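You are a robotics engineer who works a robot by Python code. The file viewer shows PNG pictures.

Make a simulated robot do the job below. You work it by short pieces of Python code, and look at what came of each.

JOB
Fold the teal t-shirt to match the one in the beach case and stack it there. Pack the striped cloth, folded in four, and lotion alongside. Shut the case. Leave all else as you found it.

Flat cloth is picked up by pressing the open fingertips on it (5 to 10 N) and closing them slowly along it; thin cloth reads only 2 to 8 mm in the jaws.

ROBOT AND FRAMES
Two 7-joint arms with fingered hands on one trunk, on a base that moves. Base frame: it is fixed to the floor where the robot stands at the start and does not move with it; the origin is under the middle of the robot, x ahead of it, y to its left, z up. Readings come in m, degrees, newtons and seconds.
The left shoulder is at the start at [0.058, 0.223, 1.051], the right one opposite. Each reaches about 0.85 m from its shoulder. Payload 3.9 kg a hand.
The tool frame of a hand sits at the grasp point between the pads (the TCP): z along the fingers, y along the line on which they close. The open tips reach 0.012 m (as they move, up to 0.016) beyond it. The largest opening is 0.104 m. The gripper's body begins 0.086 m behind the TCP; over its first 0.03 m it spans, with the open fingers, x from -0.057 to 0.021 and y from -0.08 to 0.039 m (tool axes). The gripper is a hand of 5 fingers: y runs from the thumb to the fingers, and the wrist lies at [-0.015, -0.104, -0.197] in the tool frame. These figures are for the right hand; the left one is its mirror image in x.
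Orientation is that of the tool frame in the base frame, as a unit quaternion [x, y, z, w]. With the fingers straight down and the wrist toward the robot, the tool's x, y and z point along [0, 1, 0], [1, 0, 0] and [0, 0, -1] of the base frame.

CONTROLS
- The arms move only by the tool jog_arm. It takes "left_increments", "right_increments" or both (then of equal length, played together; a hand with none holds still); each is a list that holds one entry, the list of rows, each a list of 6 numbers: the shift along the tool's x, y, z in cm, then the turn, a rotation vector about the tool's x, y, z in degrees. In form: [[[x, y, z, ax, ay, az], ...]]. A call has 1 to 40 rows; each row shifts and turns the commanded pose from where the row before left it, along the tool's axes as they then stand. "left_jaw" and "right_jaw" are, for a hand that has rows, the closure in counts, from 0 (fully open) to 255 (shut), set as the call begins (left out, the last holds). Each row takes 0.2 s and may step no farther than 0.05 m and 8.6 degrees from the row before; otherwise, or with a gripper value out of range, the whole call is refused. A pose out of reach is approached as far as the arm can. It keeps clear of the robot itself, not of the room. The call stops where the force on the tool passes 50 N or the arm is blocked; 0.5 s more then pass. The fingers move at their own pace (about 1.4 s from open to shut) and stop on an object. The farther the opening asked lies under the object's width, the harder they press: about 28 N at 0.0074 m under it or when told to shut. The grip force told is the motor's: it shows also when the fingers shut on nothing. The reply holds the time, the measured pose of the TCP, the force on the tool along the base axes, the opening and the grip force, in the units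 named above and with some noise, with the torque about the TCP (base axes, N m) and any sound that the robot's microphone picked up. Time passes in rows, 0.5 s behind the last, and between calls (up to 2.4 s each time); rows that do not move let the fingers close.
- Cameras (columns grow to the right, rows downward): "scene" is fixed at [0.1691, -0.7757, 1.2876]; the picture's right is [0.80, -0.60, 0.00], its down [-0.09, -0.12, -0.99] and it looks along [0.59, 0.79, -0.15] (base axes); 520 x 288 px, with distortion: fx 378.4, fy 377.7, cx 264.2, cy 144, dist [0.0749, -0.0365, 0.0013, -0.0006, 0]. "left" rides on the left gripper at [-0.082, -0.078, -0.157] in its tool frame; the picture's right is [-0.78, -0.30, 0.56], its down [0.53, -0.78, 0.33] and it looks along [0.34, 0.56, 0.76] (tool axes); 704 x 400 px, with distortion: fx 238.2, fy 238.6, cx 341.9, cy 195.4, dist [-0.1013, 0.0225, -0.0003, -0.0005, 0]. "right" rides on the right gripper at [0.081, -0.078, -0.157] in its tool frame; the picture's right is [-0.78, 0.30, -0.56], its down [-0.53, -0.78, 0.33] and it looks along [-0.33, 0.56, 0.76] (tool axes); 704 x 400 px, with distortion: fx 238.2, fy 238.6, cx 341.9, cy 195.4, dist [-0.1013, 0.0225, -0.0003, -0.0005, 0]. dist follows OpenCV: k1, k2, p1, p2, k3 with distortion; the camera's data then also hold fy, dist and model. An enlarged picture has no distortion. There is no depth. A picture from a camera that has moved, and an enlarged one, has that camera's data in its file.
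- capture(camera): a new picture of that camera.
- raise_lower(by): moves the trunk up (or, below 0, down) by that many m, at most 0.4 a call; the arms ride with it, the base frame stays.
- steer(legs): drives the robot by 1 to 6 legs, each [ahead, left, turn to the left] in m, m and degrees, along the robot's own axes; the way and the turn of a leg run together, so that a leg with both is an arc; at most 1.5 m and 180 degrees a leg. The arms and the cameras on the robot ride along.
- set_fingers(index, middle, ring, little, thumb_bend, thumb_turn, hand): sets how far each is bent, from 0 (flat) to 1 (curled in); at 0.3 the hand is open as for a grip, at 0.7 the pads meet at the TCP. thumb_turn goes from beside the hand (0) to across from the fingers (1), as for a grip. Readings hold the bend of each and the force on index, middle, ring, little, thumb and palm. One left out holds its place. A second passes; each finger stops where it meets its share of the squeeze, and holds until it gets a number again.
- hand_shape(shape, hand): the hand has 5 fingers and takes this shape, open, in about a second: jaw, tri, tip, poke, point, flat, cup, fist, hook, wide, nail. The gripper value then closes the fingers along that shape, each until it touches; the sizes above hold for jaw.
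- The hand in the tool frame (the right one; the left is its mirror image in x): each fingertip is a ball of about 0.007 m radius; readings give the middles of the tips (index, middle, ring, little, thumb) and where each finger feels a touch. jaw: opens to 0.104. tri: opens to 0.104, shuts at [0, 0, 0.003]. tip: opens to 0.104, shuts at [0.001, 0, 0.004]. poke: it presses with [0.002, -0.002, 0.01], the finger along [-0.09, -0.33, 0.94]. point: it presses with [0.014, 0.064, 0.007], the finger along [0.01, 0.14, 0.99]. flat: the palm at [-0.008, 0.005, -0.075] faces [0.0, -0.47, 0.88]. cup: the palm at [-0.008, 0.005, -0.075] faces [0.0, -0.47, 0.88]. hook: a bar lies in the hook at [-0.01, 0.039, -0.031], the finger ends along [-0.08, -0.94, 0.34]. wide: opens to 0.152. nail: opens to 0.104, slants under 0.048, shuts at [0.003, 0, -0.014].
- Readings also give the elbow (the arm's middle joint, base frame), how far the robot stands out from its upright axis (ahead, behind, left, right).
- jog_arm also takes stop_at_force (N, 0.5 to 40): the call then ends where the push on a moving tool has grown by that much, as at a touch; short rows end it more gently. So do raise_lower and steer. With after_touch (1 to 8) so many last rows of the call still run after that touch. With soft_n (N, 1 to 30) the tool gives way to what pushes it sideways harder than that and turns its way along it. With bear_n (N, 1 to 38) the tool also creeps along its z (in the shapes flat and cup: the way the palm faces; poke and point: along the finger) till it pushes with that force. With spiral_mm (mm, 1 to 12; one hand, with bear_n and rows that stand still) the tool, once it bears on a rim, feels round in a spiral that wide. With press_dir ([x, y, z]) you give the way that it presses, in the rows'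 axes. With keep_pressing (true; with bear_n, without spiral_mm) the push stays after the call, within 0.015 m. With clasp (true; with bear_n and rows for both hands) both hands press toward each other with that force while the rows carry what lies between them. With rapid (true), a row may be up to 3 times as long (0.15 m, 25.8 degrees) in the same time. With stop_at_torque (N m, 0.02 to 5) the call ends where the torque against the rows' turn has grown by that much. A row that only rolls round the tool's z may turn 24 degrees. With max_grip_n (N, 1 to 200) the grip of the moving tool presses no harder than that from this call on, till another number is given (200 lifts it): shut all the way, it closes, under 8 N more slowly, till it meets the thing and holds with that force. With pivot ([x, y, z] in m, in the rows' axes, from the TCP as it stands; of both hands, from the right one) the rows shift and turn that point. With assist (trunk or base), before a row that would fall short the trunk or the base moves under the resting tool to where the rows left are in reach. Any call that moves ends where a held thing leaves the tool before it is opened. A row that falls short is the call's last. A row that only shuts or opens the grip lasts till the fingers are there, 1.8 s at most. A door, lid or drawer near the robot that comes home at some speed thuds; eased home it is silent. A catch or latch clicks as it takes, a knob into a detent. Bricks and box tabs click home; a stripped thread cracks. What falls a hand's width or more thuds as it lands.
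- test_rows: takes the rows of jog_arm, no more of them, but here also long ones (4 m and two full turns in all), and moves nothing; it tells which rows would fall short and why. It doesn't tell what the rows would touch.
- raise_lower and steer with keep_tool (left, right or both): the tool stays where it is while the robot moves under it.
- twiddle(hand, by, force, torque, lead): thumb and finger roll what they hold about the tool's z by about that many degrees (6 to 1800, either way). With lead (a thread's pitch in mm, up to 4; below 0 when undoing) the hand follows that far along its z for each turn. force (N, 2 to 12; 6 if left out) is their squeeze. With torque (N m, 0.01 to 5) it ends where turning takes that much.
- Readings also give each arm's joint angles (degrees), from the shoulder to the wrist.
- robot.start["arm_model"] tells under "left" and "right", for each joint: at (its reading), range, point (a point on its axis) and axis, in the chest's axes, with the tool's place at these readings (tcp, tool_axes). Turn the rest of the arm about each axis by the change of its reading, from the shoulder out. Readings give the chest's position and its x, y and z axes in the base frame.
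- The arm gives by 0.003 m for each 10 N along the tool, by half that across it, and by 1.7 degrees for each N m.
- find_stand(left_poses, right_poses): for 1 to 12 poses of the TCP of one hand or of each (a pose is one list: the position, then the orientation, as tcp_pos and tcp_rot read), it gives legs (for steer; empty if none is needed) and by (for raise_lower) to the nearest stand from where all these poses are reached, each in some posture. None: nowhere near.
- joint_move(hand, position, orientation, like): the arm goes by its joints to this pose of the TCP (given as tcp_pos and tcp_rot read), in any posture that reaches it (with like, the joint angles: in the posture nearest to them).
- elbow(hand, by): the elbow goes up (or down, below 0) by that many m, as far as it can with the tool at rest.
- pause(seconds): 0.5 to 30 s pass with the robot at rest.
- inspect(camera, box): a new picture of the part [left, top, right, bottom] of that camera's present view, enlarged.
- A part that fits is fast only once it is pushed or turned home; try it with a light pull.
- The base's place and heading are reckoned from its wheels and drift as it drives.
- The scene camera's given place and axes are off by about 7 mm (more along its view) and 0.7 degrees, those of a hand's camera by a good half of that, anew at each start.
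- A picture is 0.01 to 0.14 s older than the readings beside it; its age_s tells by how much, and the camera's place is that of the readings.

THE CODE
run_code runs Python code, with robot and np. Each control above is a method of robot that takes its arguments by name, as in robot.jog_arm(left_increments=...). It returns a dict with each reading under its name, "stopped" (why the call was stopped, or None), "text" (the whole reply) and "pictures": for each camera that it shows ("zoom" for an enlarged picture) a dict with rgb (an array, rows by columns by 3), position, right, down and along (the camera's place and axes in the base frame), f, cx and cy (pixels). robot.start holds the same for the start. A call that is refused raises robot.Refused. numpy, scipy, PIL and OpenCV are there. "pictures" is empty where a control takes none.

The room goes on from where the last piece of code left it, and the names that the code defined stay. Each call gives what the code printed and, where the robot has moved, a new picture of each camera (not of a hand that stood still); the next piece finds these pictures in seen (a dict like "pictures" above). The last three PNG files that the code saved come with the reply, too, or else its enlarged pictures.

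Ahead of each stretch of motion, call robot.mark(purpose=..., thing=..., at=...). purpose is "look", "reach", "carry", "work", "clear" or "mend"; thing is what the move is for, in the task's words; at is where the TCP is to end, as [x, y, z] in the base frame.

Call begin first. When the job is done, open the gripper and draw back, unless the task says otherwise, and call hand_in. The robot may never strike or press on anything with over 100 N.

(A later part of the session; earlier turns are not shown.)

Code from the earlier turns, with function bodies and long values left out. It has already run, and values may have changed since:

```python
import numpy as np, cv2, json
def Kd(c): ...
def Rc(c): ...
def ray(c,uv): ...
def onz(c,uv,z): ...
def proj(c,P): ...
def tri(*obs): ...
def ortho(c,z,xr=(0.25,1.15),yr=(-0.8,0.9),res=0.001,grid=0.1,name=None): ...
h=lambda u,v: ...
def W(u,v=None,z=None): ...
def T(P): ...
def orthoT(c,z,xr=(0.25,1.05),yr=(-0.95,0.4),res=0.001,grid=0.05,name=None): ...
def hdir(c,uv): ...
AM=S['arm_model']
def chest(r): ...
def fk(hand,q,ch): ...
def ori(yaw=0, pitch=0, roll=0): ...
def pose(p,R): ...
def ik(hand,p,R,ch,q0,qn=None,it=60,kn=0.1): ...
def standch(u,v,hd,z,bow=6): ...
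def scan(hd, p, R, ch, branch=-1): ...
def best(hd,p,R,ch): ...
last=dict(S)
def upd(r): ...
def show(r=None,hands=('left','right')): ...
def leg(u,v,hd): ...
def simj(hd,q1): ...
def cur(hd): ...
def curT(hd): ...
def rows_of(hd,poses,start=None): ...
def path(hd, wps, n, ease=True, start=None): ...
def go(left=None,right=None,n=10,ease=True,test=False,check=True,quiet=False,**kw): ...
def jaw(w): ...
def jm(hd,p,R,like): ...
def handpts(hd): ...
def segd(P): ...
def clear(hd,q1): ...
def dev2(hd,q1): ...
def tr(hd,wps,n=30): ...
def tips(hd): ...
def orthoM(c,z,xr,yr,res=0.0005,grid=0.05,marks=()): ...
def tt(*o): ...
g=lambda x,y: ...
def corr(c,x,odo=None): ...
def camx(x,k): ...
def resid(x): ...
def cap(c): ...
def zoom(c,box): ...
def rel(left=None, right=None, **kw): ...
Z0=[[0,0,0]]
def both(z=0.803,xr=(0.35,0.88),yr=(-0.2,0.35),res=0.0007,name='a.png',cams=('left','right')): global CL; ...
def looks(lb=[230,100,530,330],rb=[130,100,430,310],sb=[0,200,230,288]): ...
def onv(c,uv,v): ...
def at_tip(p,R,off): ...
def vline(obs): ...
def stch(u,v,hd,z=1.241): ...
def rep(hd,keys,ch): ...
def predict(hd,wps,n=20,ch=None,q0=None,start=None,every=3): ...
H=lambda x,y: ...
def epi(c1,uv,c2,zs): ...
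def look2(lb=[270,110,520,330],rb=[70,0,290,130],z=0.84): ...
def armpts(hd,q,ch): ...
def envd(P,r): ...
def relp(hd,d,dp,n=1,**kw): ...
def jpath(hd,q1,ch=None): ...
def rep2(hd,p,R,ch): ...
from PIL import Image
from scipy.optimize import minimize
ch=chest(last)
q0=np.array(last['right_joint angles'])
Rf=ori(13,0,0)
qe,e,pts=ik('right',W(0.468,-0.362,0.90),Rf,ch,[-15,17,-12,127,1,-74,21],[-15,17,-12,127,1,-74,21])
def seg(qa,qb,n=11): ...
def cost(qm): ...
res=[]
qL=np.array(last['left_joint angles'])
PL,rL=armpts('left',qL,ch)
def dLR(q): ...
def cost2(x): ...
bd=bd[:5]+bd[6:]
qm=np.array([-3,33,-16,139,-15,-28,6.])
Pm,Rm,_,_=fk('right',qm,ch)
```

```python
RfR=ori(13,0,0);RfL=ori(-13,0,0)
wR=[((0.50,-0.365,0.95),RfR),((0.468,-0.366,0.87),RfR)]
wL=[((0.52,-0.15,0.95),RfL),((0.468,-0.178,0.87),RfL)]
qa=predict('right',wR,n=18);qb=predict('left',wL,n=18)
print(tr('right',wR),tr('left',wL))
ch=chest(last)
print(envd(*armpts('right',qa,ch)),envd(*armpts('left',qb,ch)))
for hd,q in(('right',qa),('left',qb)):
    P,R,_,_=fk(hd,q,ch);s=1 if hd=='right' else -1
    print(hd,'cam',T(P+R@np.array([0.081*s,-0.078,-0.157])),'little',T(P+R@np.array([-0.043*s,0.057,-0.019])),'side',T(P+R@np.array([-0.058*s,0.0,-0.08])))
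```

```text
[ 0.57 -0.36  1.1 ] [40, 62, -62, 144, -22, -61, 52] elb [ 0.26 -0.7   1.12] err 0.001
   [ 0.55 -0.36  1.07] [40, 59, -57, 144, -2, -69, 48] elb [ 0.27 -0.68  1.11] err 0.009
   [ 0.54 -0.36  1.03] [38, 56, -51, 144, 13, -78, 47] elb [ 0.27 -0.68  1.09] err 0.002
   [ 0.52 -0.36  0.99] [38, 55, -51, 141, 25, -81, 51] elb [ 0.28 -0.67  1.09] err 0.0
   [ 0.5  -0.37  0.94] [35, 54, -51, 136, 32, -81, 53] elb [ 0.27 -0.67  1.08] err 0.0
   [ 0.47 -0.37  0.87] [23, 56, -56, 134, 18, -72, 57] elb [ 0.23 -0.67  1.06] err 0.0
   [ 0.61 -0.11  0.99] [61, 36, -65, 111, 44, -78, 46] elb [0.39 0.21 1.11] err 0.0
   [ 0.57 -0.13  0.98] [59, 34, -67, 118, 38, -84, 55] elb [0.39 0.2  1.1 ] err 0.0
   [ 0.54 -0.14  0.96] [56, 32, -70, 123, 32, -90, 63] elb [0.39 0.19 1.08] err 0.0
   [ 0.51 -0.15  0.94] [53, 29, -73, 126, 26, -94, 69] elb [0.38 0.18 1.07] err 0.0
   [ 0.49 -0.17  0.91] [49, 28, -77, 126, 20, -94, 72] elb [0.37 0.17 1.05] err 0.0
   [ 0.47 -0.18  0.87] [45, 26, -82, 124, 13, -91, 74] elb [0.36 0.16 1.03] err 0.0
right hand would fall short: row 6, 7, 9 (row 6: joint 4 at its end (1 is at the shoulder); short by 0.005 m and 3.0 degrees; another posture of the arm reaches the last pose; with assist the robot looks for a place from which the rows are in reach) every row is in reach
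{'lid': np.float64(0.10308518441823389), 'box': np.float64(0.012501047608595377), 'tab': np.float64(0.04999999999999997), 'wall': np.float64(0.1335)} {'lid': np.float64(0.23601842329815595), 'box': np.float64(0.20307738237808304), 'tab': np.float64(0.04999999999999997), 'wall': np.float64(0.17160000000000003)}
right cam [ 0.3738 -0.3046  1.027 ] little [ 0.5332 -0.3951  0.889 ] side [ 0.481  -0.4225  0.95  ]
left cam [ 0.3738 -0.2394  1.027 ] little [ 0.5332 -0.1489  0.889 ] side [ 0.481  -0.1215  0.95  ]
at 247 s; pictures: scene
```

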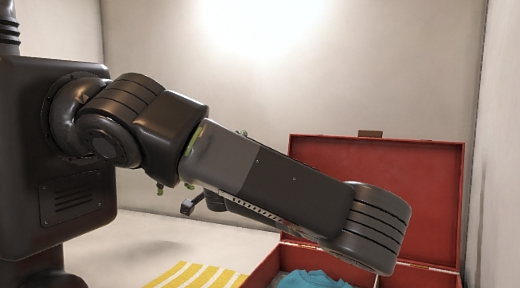

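```python
wR=[((0.575,-0.365,1.0),ori(30,15,-15)),((0.52,-0.365,0.92),RfR),((0.468,-0.364,0.875),RfR)]
wL=[((0.52,-0.14,0.94),RfL),((0.468,-0.176,0.875),RfL)]
qa=predict('right',wR,n=18);print(tr('right',wR))
robot.mark(purpose='reach',thing='striped cloth',at=list(W(0.468,-0.365,0.815)))
go(left=wL,right=wR,n=16,left_jaw=jaw(0.056),right_jaw=jaw(0.056))
both(0.802,(0.30,0.68),(-0.48,-0.08),0.0006)
```

```text
[ 0.58 -0.36  1.08] [40, 63, -64, 141, -22, -56, 52] elb [ 0.26 -0.7   1.12] err 0.0
   [ 0.58 -0.36  1.05] [47, 61, -64, 140, 0, -61, 47] elb [ 0.27 -0.69  1.13] err 0.0
   [ 0.58 -0.36  1.01] [51, 59, -65, 135, 19, -65, 44] elb [ 0.29 -0.68  1.13] err 0.0
   [ 0.56 -0.37  0.97] [51, 57, -65, 130, 29, -69, 48] elb [ 0.3  -0.68  1.12] err 0.0
   [ 0.52 -0.36  0.92] [46, 56, -66, 130, 32, -72, 57] elb [ 0.29 -0.68  1.11] err 0.0
   [ 0.47 -0.36  0.88] [36, 59, -70, 134, 19, -70, 65] elb [ 0.26 -0.68  1.09] err 0.0
every row is in reach
t 253.4 stopped None
  left [ 0.4679 -0.174   0.8738] ypr [-13.2   0.2   0.1] F [-0.8 -0.1 -0.4] w 0.0553 g 0.1 ff [0.1, 0.1, 0.0, 0.0, 0.0, 0.1] q [44, 27, -80, 125, 12, -92, 73] elb [0.35 0.16 1.02]
  right [ 0.4698 -0.3635  0.8718] ypr [13.   0.  -0.4] F [ 0.  -0.1  0.5] w 0.0565 g 0.0 ff [0.0, 0.1, 0.0, 0.0, 0.0, 0.1] q [36, 58, -70, 134, 18, -71, 65] elb [ 0.26 -0.68  1.09]
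at 253 s; pictures: scene, right, left, a.png
```

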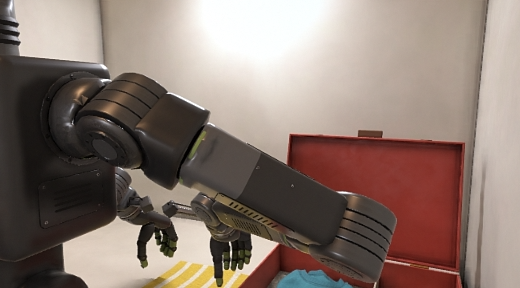

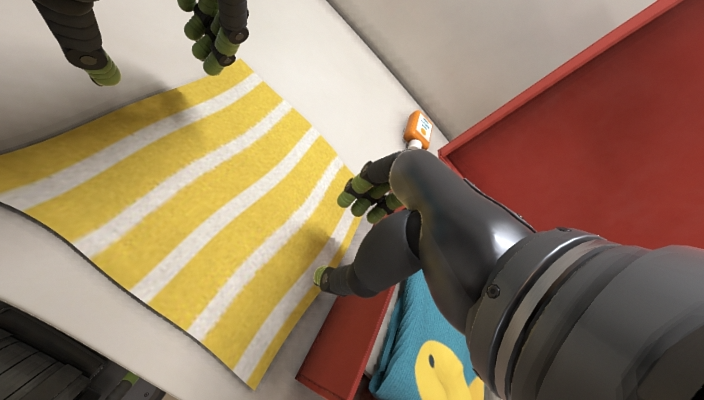

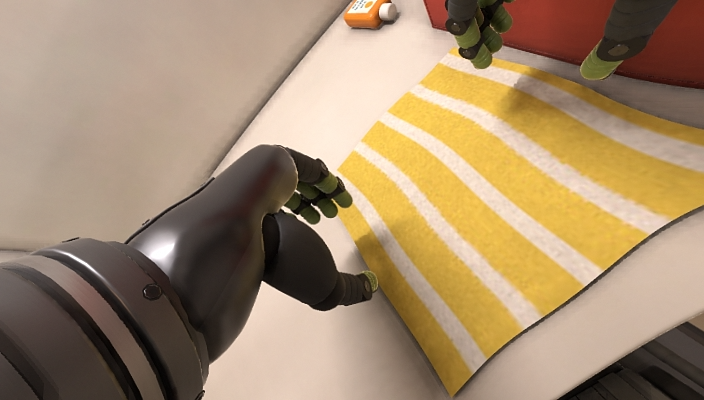

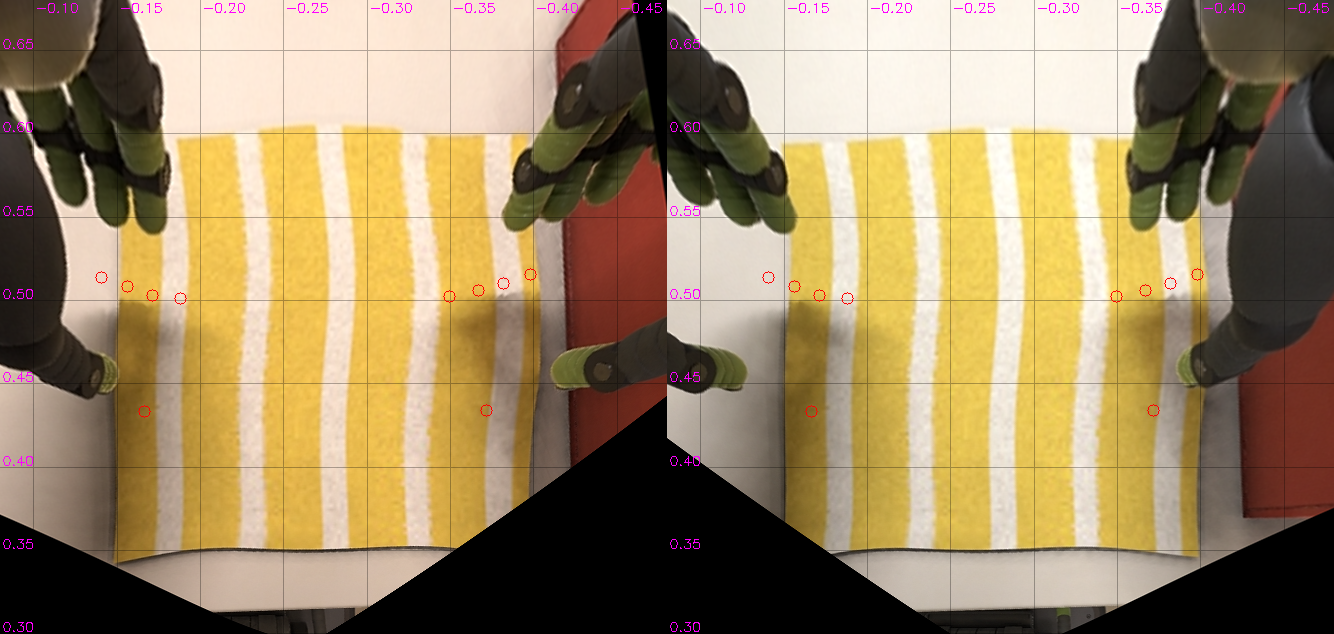

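```python
go(left=[((0.471,-0.176,0.824),RfL)],right=[((0.473,-0.365,0.824),RfR)],n=5)
rel(left=Z0*7,right=Z0*7,bear_n=6)
print(tips('left').round(3),tips('right').round(3))
```

```text
t 254.9 stopped None
  left [ 0.4711 -0.1768  0.8239] ypr [-12.8  -0.3  -0. ] F [-0.9 -0.2  1.2] w 0.0553 g 0.1 ff [0.0, 0.1, 0.0, 0.1, 0.0, 0.0] q [40, 27, -84, 118, 8, -84, 74] elb [0.34 0.16 1.01]
  right [ 0.4728 -0.3656  0.8247] ypr [13.  -0.   0.4] F [-0.1  0.5  0.4] w 0.0565 g 0.1 ff [0.1, 0.1, 0.1, 0.0, 0.1, 0.1] q [31, 56, -72, 127, 12, -64, 65] elb [ 0.25 -0.67  1.08]
t 256.5 stopped None
  left [ 0.4706 -0.1765  0.8129] ypr [-12.8  -0.1  -0.1] F [-1.2  0.2  7.6] w 0.0553 g 0.1 ff [0.1, 0.0, 0.1, 0.1, 0.0, 0.0] q [39, 27, -84, 116, 6, -82, 74] elb [0.34 0.16 1.01]
  right [ 0.4712 -0.3663  0.8144] ypr [13.   0.2  0.2] F [0.3 0.4 5.1] w 0.0555 g 0.1 ff [0.1, 0.1, 0.0, 0.0, 0.0, 0.0] q [30, 56, -72, 126, 10, -62, 66] elb [ 0.25 -0.67  1.07]
[[ 0.504 -0.19   0.81 ]
 [ 0.506 -0.173  0.809]
 [ 0.511 -0.158  0.813]
 [ 0.516 -0.143  0.825]
 [ 0.435 -0.167  0.811]] [[ 0.504 -0.352  0.81 ]
 [ 0.508 -0.369  0.811]
 [ 0.512 -0.384  0.813]
 [ 0.517 -0.401  0.826]
 [ 0.436 -0.374  0.811]]
at 257 s; pictures: scene, right, left
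```

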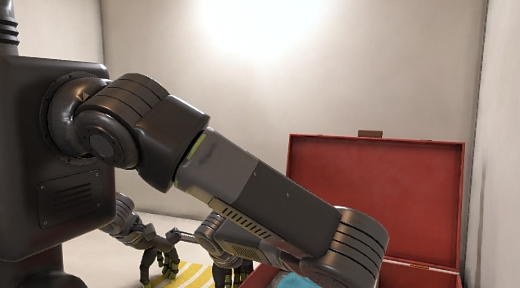

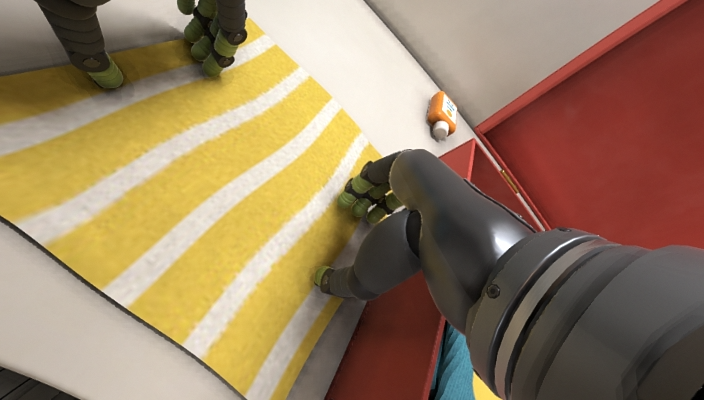

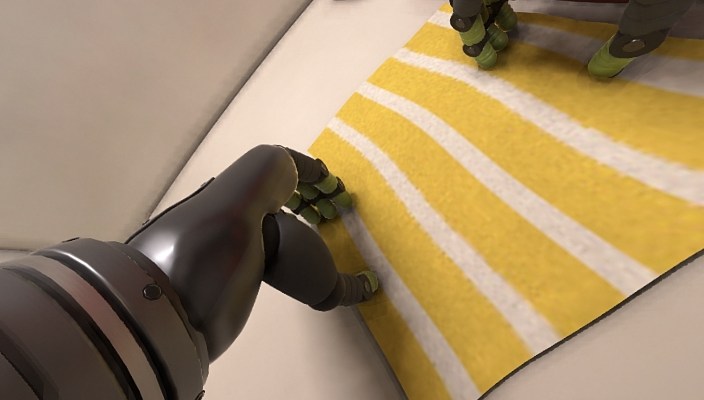

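```python
for w in (0.040,0.024):
    rel(left=Z0*2,right=Z0*2,bear_n=6,left_jaw=jaw(w),right_jaw=jaw(w))
rel(left=Z0*3,right=Z0*3,bear_n=5.5,left_jaw=255,right_jaw=255)
both(0.802,(0.30,0.68),(-0.48,-0.08),0.0006)
```

```text
t 257.5 stopped None
  left [ 0.4707 -0.1769  0.8129] ypr [-12.8  -0.   -0.2] F [ 1.6 -1.6  3.9] w 0.038 g 19.9 ff [0.0, 0.1, 0.0, 0.0, 0.0, 0.1] q [39, 27, -84, 116, 6, -82, 74] elb [0.34 0.16 1.01]
  right [ 0.4713 -0.3657  0.8125] ypr [13.1  0.2  0.3] F [0.9 0.6 2.2] w 0.0332 g 15.9 ff [0.0, 0.0, 0.1, 0.0, 0.1, 0.0] q [30, 56, -72, 125, 10, -62, 66] elb [ 0.25 -0.67  1.07]
t 258.9 stopped None
  left [ 0.4708 -0.1782  0.8127] ypr [-12.8   0.   -0.4] F [ 0.8 -1.8  6.7] w 0.0155 g 1.3 ff [0.0, 0.0, 0.1, 0.1, 0.0, 0.0] q [39, 27, -84, 116, 6, -82, 75] elb [0.33 0.16 1.01]
  right [ 0.4719 -0.3634  0.8144] ypr [13.2  0.5  0.3] F [1.7 1.5 8. ] w 0.0153 g 1.4 ff [0.0, 0.0, 0.0, 0.1, 0.0, 0.0] q [30, 56, -72, 125, 10, -62, 66] elb [ 0.25 -0.67  1.07]
t 260.3 stopped None
  left [ 0.4705 -0.1789  0.8124] ypr [-12.9   0.   -0.4] F [-0.7 -4.4  6.8] w 0.003 g 27.9 ff [0.0, 0.0, 0.0, 0.0, 0.1, 0.1] q [39, 27, -84, 116, 6, -82, 74] elb [0.33 0.16 1.01]
  right [ 0.4723 -0.3634  0.8129] ypr [13.3  0.2  0.5] F [-0.   3.1  5.8] w 0.0072 g 27.8 ff [0.0, 0.1, 0.0, 0.0, 0.0, 0.0] q [30, 56, -72, 125, 10, -62, 66] elb [ 0.25 -0.67  1.07]
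at 260 s; pictures: scene, right, left, a.png
```

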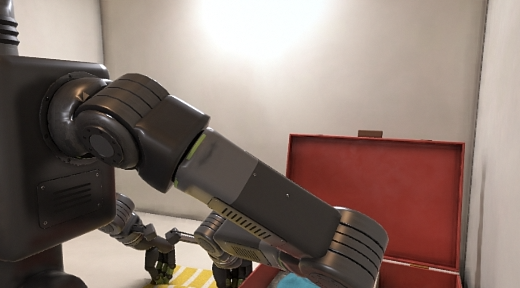

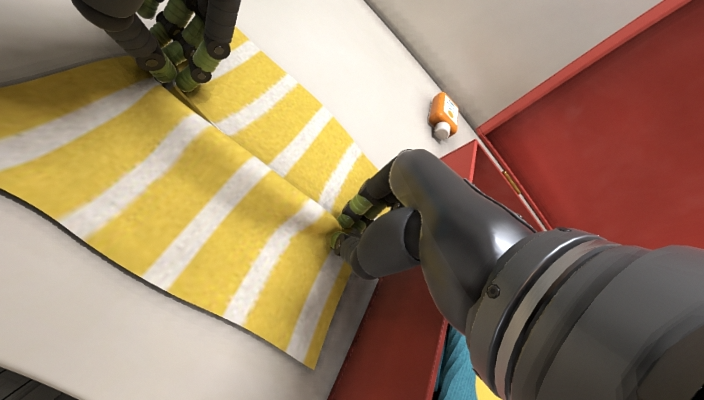

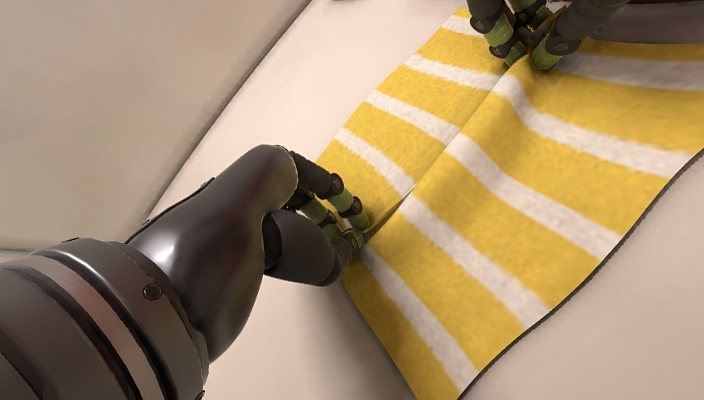

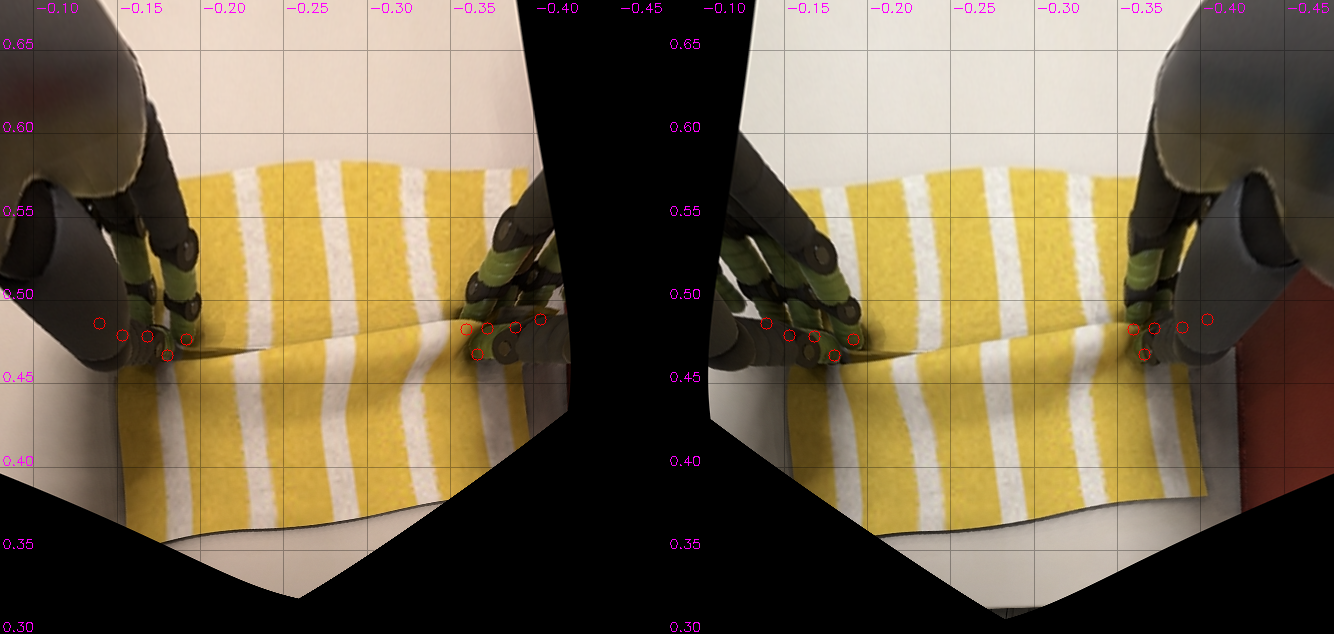

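```python
a=zoom('right',[110,20,270,140])['rgb'];b=zoom('left',[290,170,450,290])['rgb']
c=zoom('left',[450,10,610,130])['rgb'];d=zoom('right',[270,170,430,290])['rgb']
Image.fromarray(np.vstack([np.hstack([a,b]),np.hstack([c,d])])).save('b.png')
print(tips('left').round(3),tips('right').round(3))
print([k for k in last.keys()])
```

```text
[[ 0.476 -0.192  0.808]
 [ 0.479 -0.168  0.81 ]
 [ 0.479 -0.153  0.812]
 [ 0.486 -0.14   0.824]
 [ 0.467 -0.18   0.812]] [[ 0.483 -0.36   0.81 ]
 [ 0.483 -0.372  0.809]
 [ 0.484 -0.389  0.813]
 [ 0.489 -0.404  0.825]
 [ 0.468 -0.366  0.813]]
['stopped', 'text', 't', 'left_tcp_pos', 'left_tcp_rot', 'left_force', 'left_torque', 'left_width', 'left_gripper_force', 'left_shape', 'left_bend', 'left_finger forces', 'left_fingertips', 'left_joint angles', 'left_elbow', 'right_tcp_pos', 'right_tcp_rot', 'right_force', 'right_torque', 'right_width', 'right_gripper_force', 'right_shape', 'right_bend', 'right_finger forces', 'right_fingertips', 'right_joint angles', 'right_elbow', 'trunk travel left (down, up)', 'robot x, y, heading', 'stands out', 'chest position', 'chest axes', 'pictures', 'arm_model', "right joints allow a turn about the tool's z of", "left joints allow a turn about the tool's z of", 'left_mean force', 'right_mean force', 'left_touch']
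at 260 s; pictures: b.png
```

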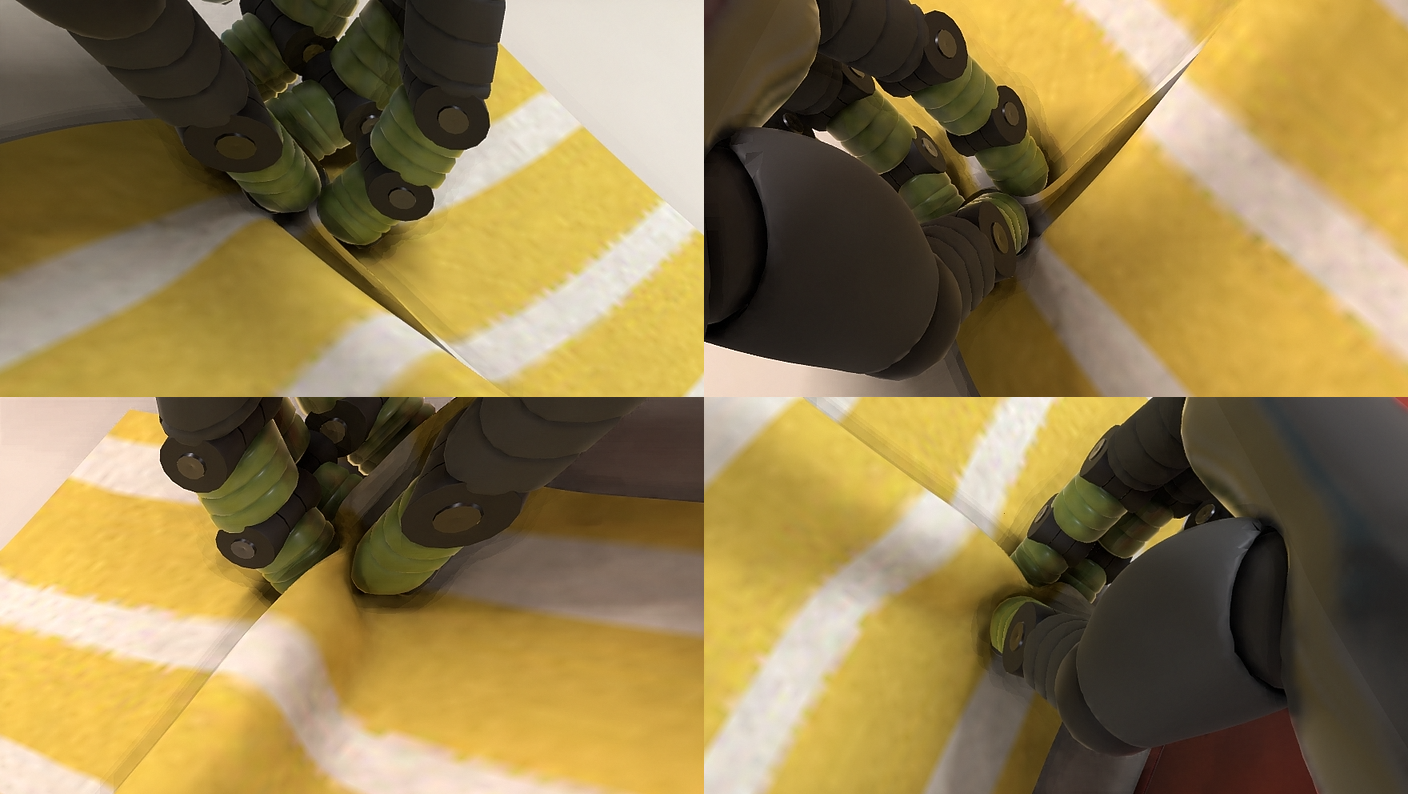

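```python
robot.mark(purpose='work',thing='striped cloth',at=list(W(0.47,-0.36,0.94)))
rel(left=[[0,0,0.005],[0,0,0.008],[0,0,0.008],[0,0,0.005]],right=[[0,0,0.005],[0,0,0.008],[0,0,0.008],[0,0,0.005]])
a=zoom('right',[80,10,300,175])['rgb'];b=zoom('left',[260,150,480,315])['rgb']
Image.fromarray(np.hstack([a,b])).save('b.png')
```

```text
t 261.6 stopped None
  left [ 0.472  -0.1765  0.8358] ypr [-12.8  -0.3  -0.1] F [ 0.5 -1.3 -0.3] w 0.0001 g 28.2 ff [0.1, 0.1, 0.1, 0.0, 0.0, 0.1] q [41, 27, -82, 119, 9, -86, 73] elb [0.34 0.16 1.01]
  right [ 0.4718 -0.3651  0.8363] ypr [13.   0.   0.3] F [ 0.6  0.7 -0.1] w 0.0035 g 28.0 ff [0.1, 0.0, 0.0, 0.0, 0.0, 0.0] q [31, 57, -71, 129, 14, -65, 65] elb [ 0.25 -0.68  1.08]
at 262 s; pictures: scene, right, left, b.png
```

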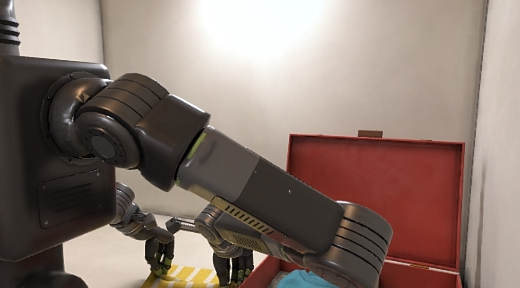

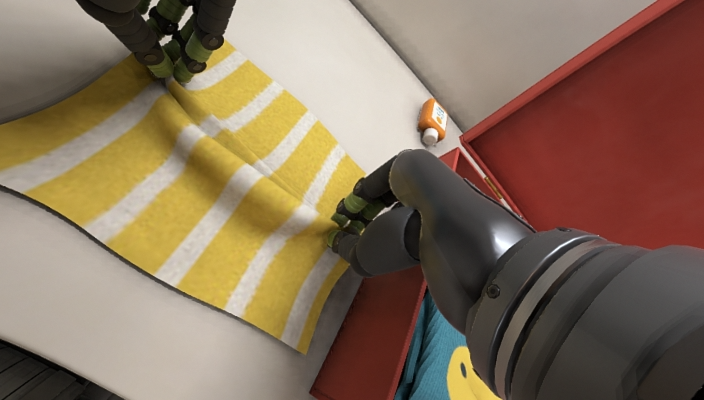

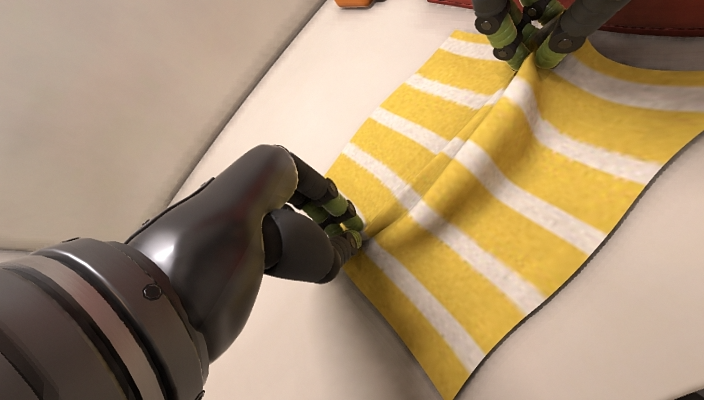

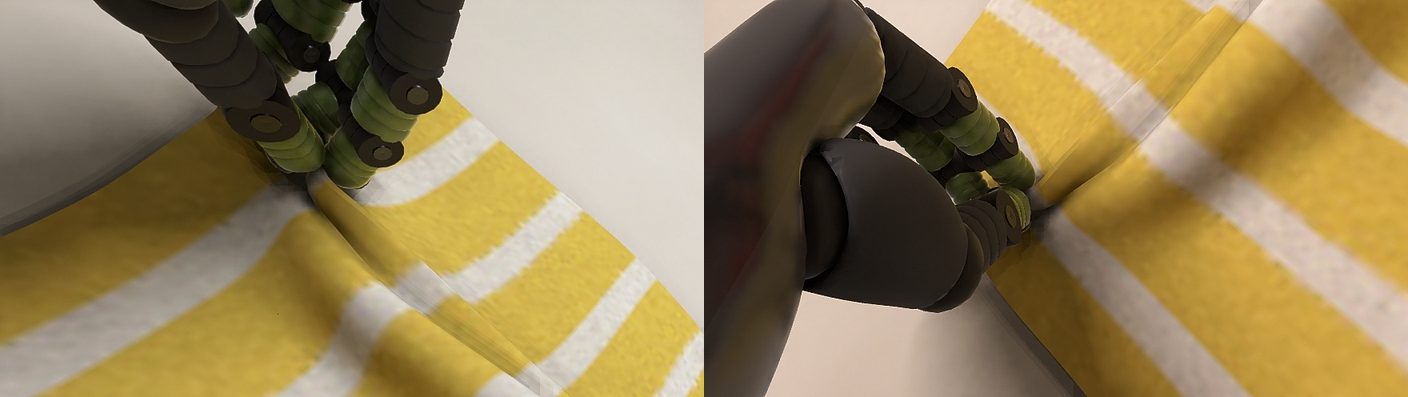

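```python
both(0.803,(0.30,0.68),(-0.48,-0.08),0.0006)
Image.fromarray(zoom('scene',[120,220,270,288])['rgb']).save('c.png')
```

```text
at 262 s; pictures: a.png, c.png
```

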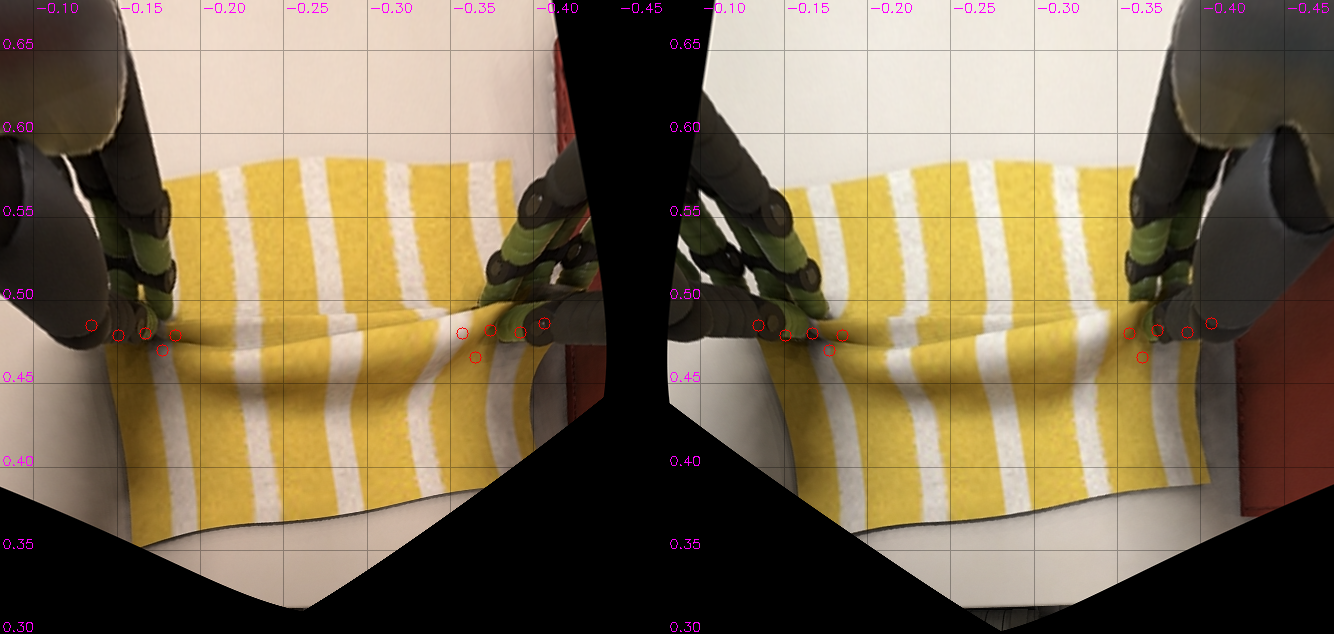

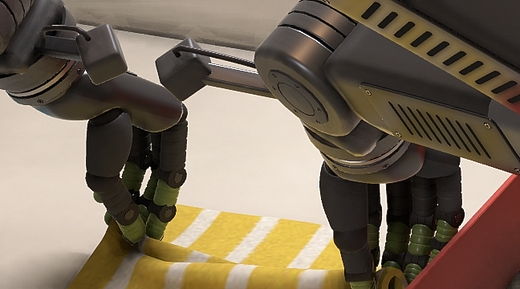

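```python
robot.mark(purpose='mend',thing='striped cloth',at=list(W(0.465,-0.176,0.815)))
rel(left=[[-0.002,0,0.002],[-0.003,0,0.003],[-0.002,0,0.002],[0,0,0]],left_jaw=jaw(0.058))
both(0.803,(0.30,0.68),(-0.48,-0.08),0.0006)
looks([260,110,560,330],[40,10,340,230],[120,220,270,288])
```

```text
t 262.8 stopped None
  left [ 0.4635 -0.177   0.8443] ypr [-12.8  -0.3  -0.1] F [ 0.2  0.8 -0.6] w 0.0583 g 0.0 ff [0.0, 0.0, 0.0, 0.0, 0.0, 0.1] q [40, 27, -82, 122, 8, -88, 74] elb [0.34 0.16 1.01]
at 263 s; pictures: scene, left, a.png, b.png, c.png
```

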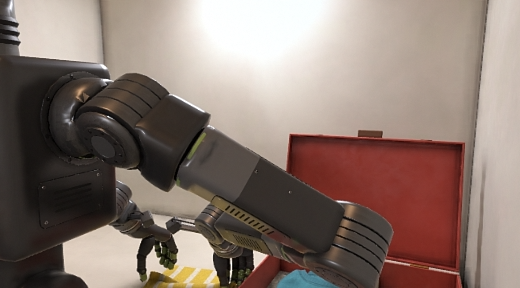

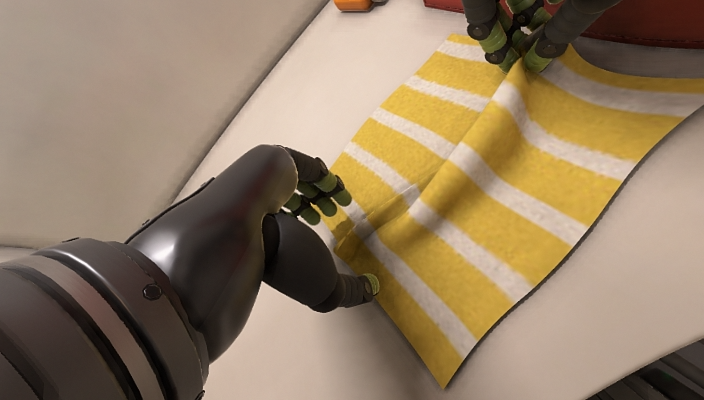

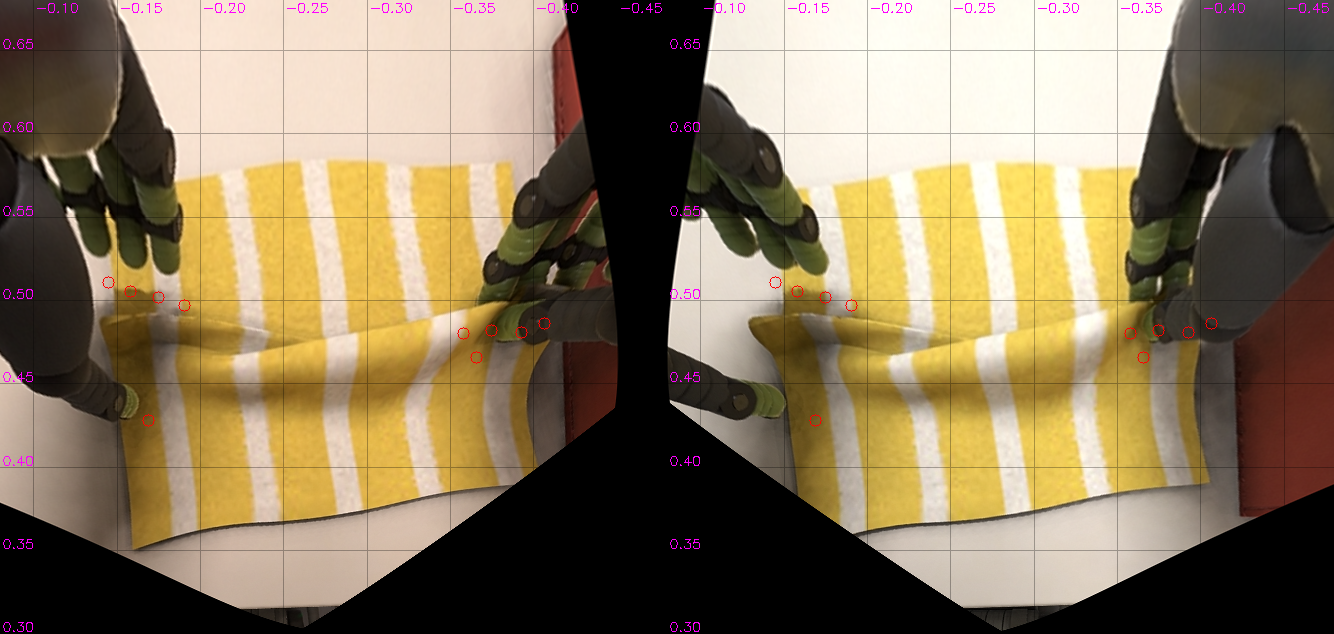

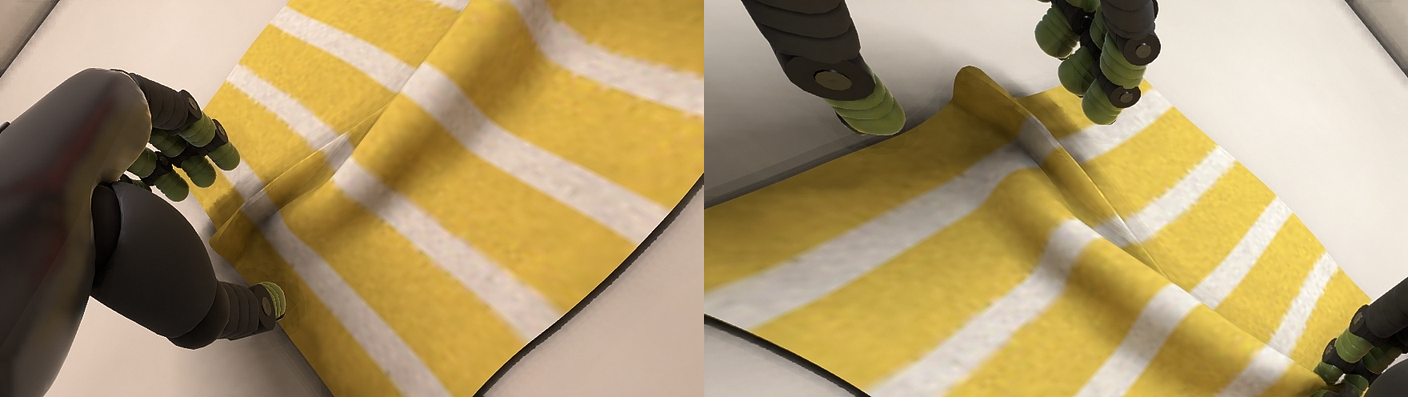

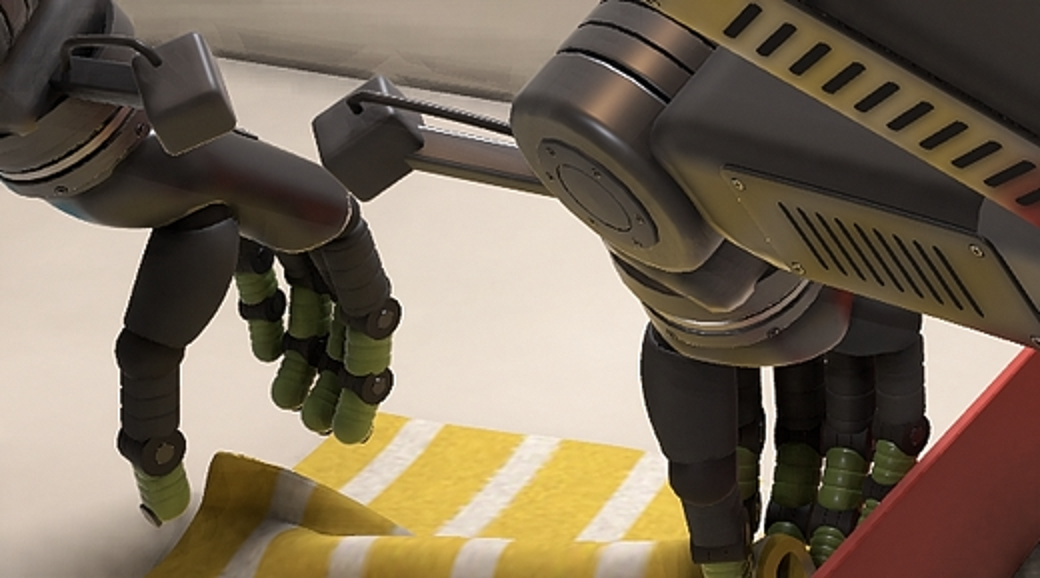

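```python
RL4=ori(-13,4,0)
go(left=[((0.4675,-0.175,0.826),RL4)],n=4,left_jaw=jaw(0.046))
rel(left=Z0*5,bear_n=5)
print(tips('left').round(3))
looks([260,110,560,330],[40,10,340,230],[120,220,270,288])
```

```text
t 264.0 stopped None
  left [ 0.4681 -0.1754  0.8257] ypr [-13.1   4.2   0.1] F [-0.2  0.1 -0.5] w 0.0456 g 0.0 ff [0.0, 0.0, 0.0, 0.0, 0.0, 0.0] q [38, 28, -85, 120, 0, -83, 75] elb [0.33 0.17 1.  ]
t 265.2 stopped None
  left [ 0.4679 -0.1759  0.8166] ypr [-13.1   4.3   0. ] F [-0.2  0.3  3.2] w 0.0455 g 0.1 ff [0.0, 0.1, 0.0, 0.0, 0.0, 0.0] q [37, 28, -85, 118, -1, -82, 76] elb [0.33 0.17 1.  ]
[[ 0.496 -0.189  0.815]
 [ 0.5   -0.172  0.815]
 [ 0.505 -0.156  0.818]
 [ 0.508 -0.142  0.832]
 [ 0.438 -0.17   0.812]]
at 265 s; pictures: scene, left, b.png, c.png
```

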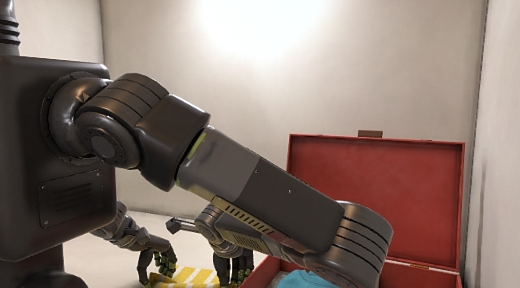

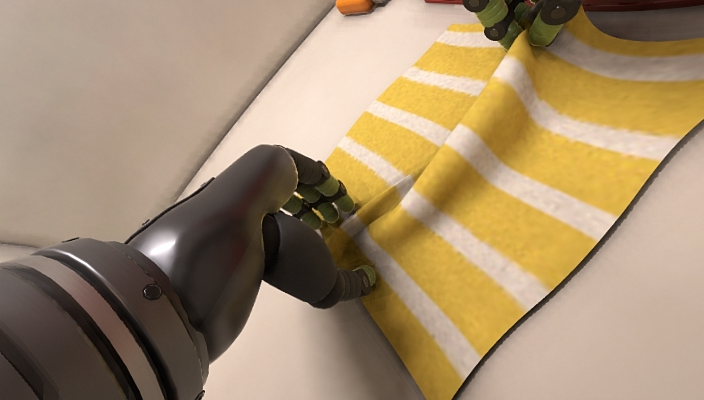

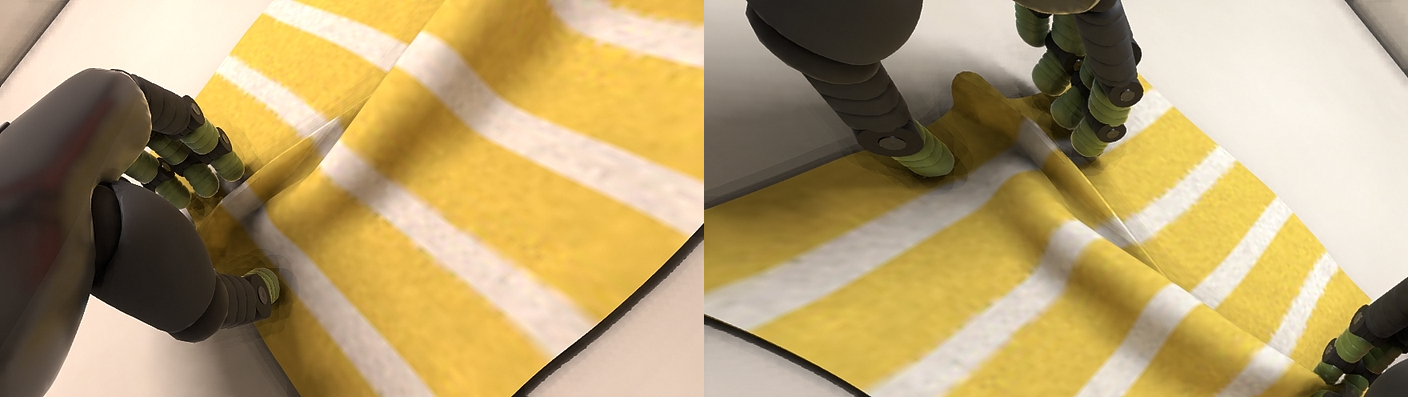

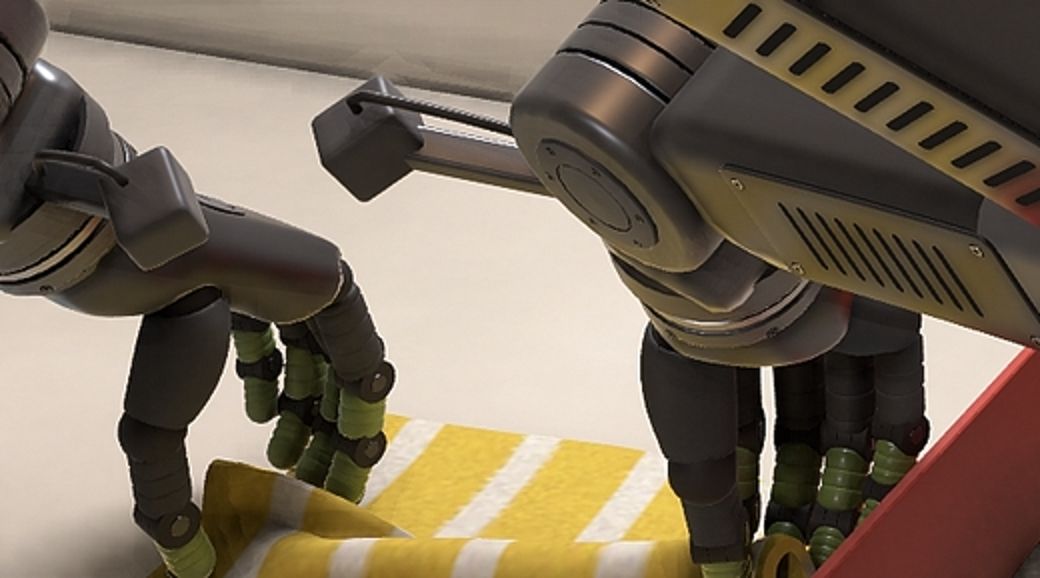

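```python
rel(left=[[0,0,0],[0.003,0,0],[0.003,0,0]],bear_n=6,left_jaw=jaw(0.028))
rel(left=[[0.002,0,0],[0,0,0],[0,0,0]],bear_n=5.5,left_jaw=255)
print(tips('left').round(3))
both(0.803,(0.30,0.68),(-0.48,-0.08),0.0006)
looks([260,110,560,330],[40,10,340,230],[120,220,270,288])
```

```text
t 267.6 stopped None
  left [ 0.4738 -0.1767  0.8131] ypr [-13.2   4.4   0. ] F [-2.5  0.5  8.8] w 0.0181 g 0.6 ff [0.0, 0.1, 0.1, 0.1, 0.0, 0.0] q [37, 28, -84, 117, 0, -81, 75] elb [0.33 0.17 1.  ]
t 268.8 stopped None
  left [ 0.4775 -0.1751  0.813 ] ypr [-13.1   4.5   0.1] F [0.6 1.1 4.5] w 0.0079 g 28.0 ff [0.0, 0.1, 0.0, 0.0, 0.1, 0.1] q [37, 28, -84, 117, 0, -80, 75] elb [0.33 0.17 1.  ]
[[ 0.486 -0.186  0.811]
 [ 0.489 -0.167  0.81 ]
 [ 0.49  -0.149  0.812]
 [ 0.494 -0.135  0.826]
 [ 0.472 -0.176  0.813]]
at 269 s; pictures: scene, left, a.png, b.png, c.png
```

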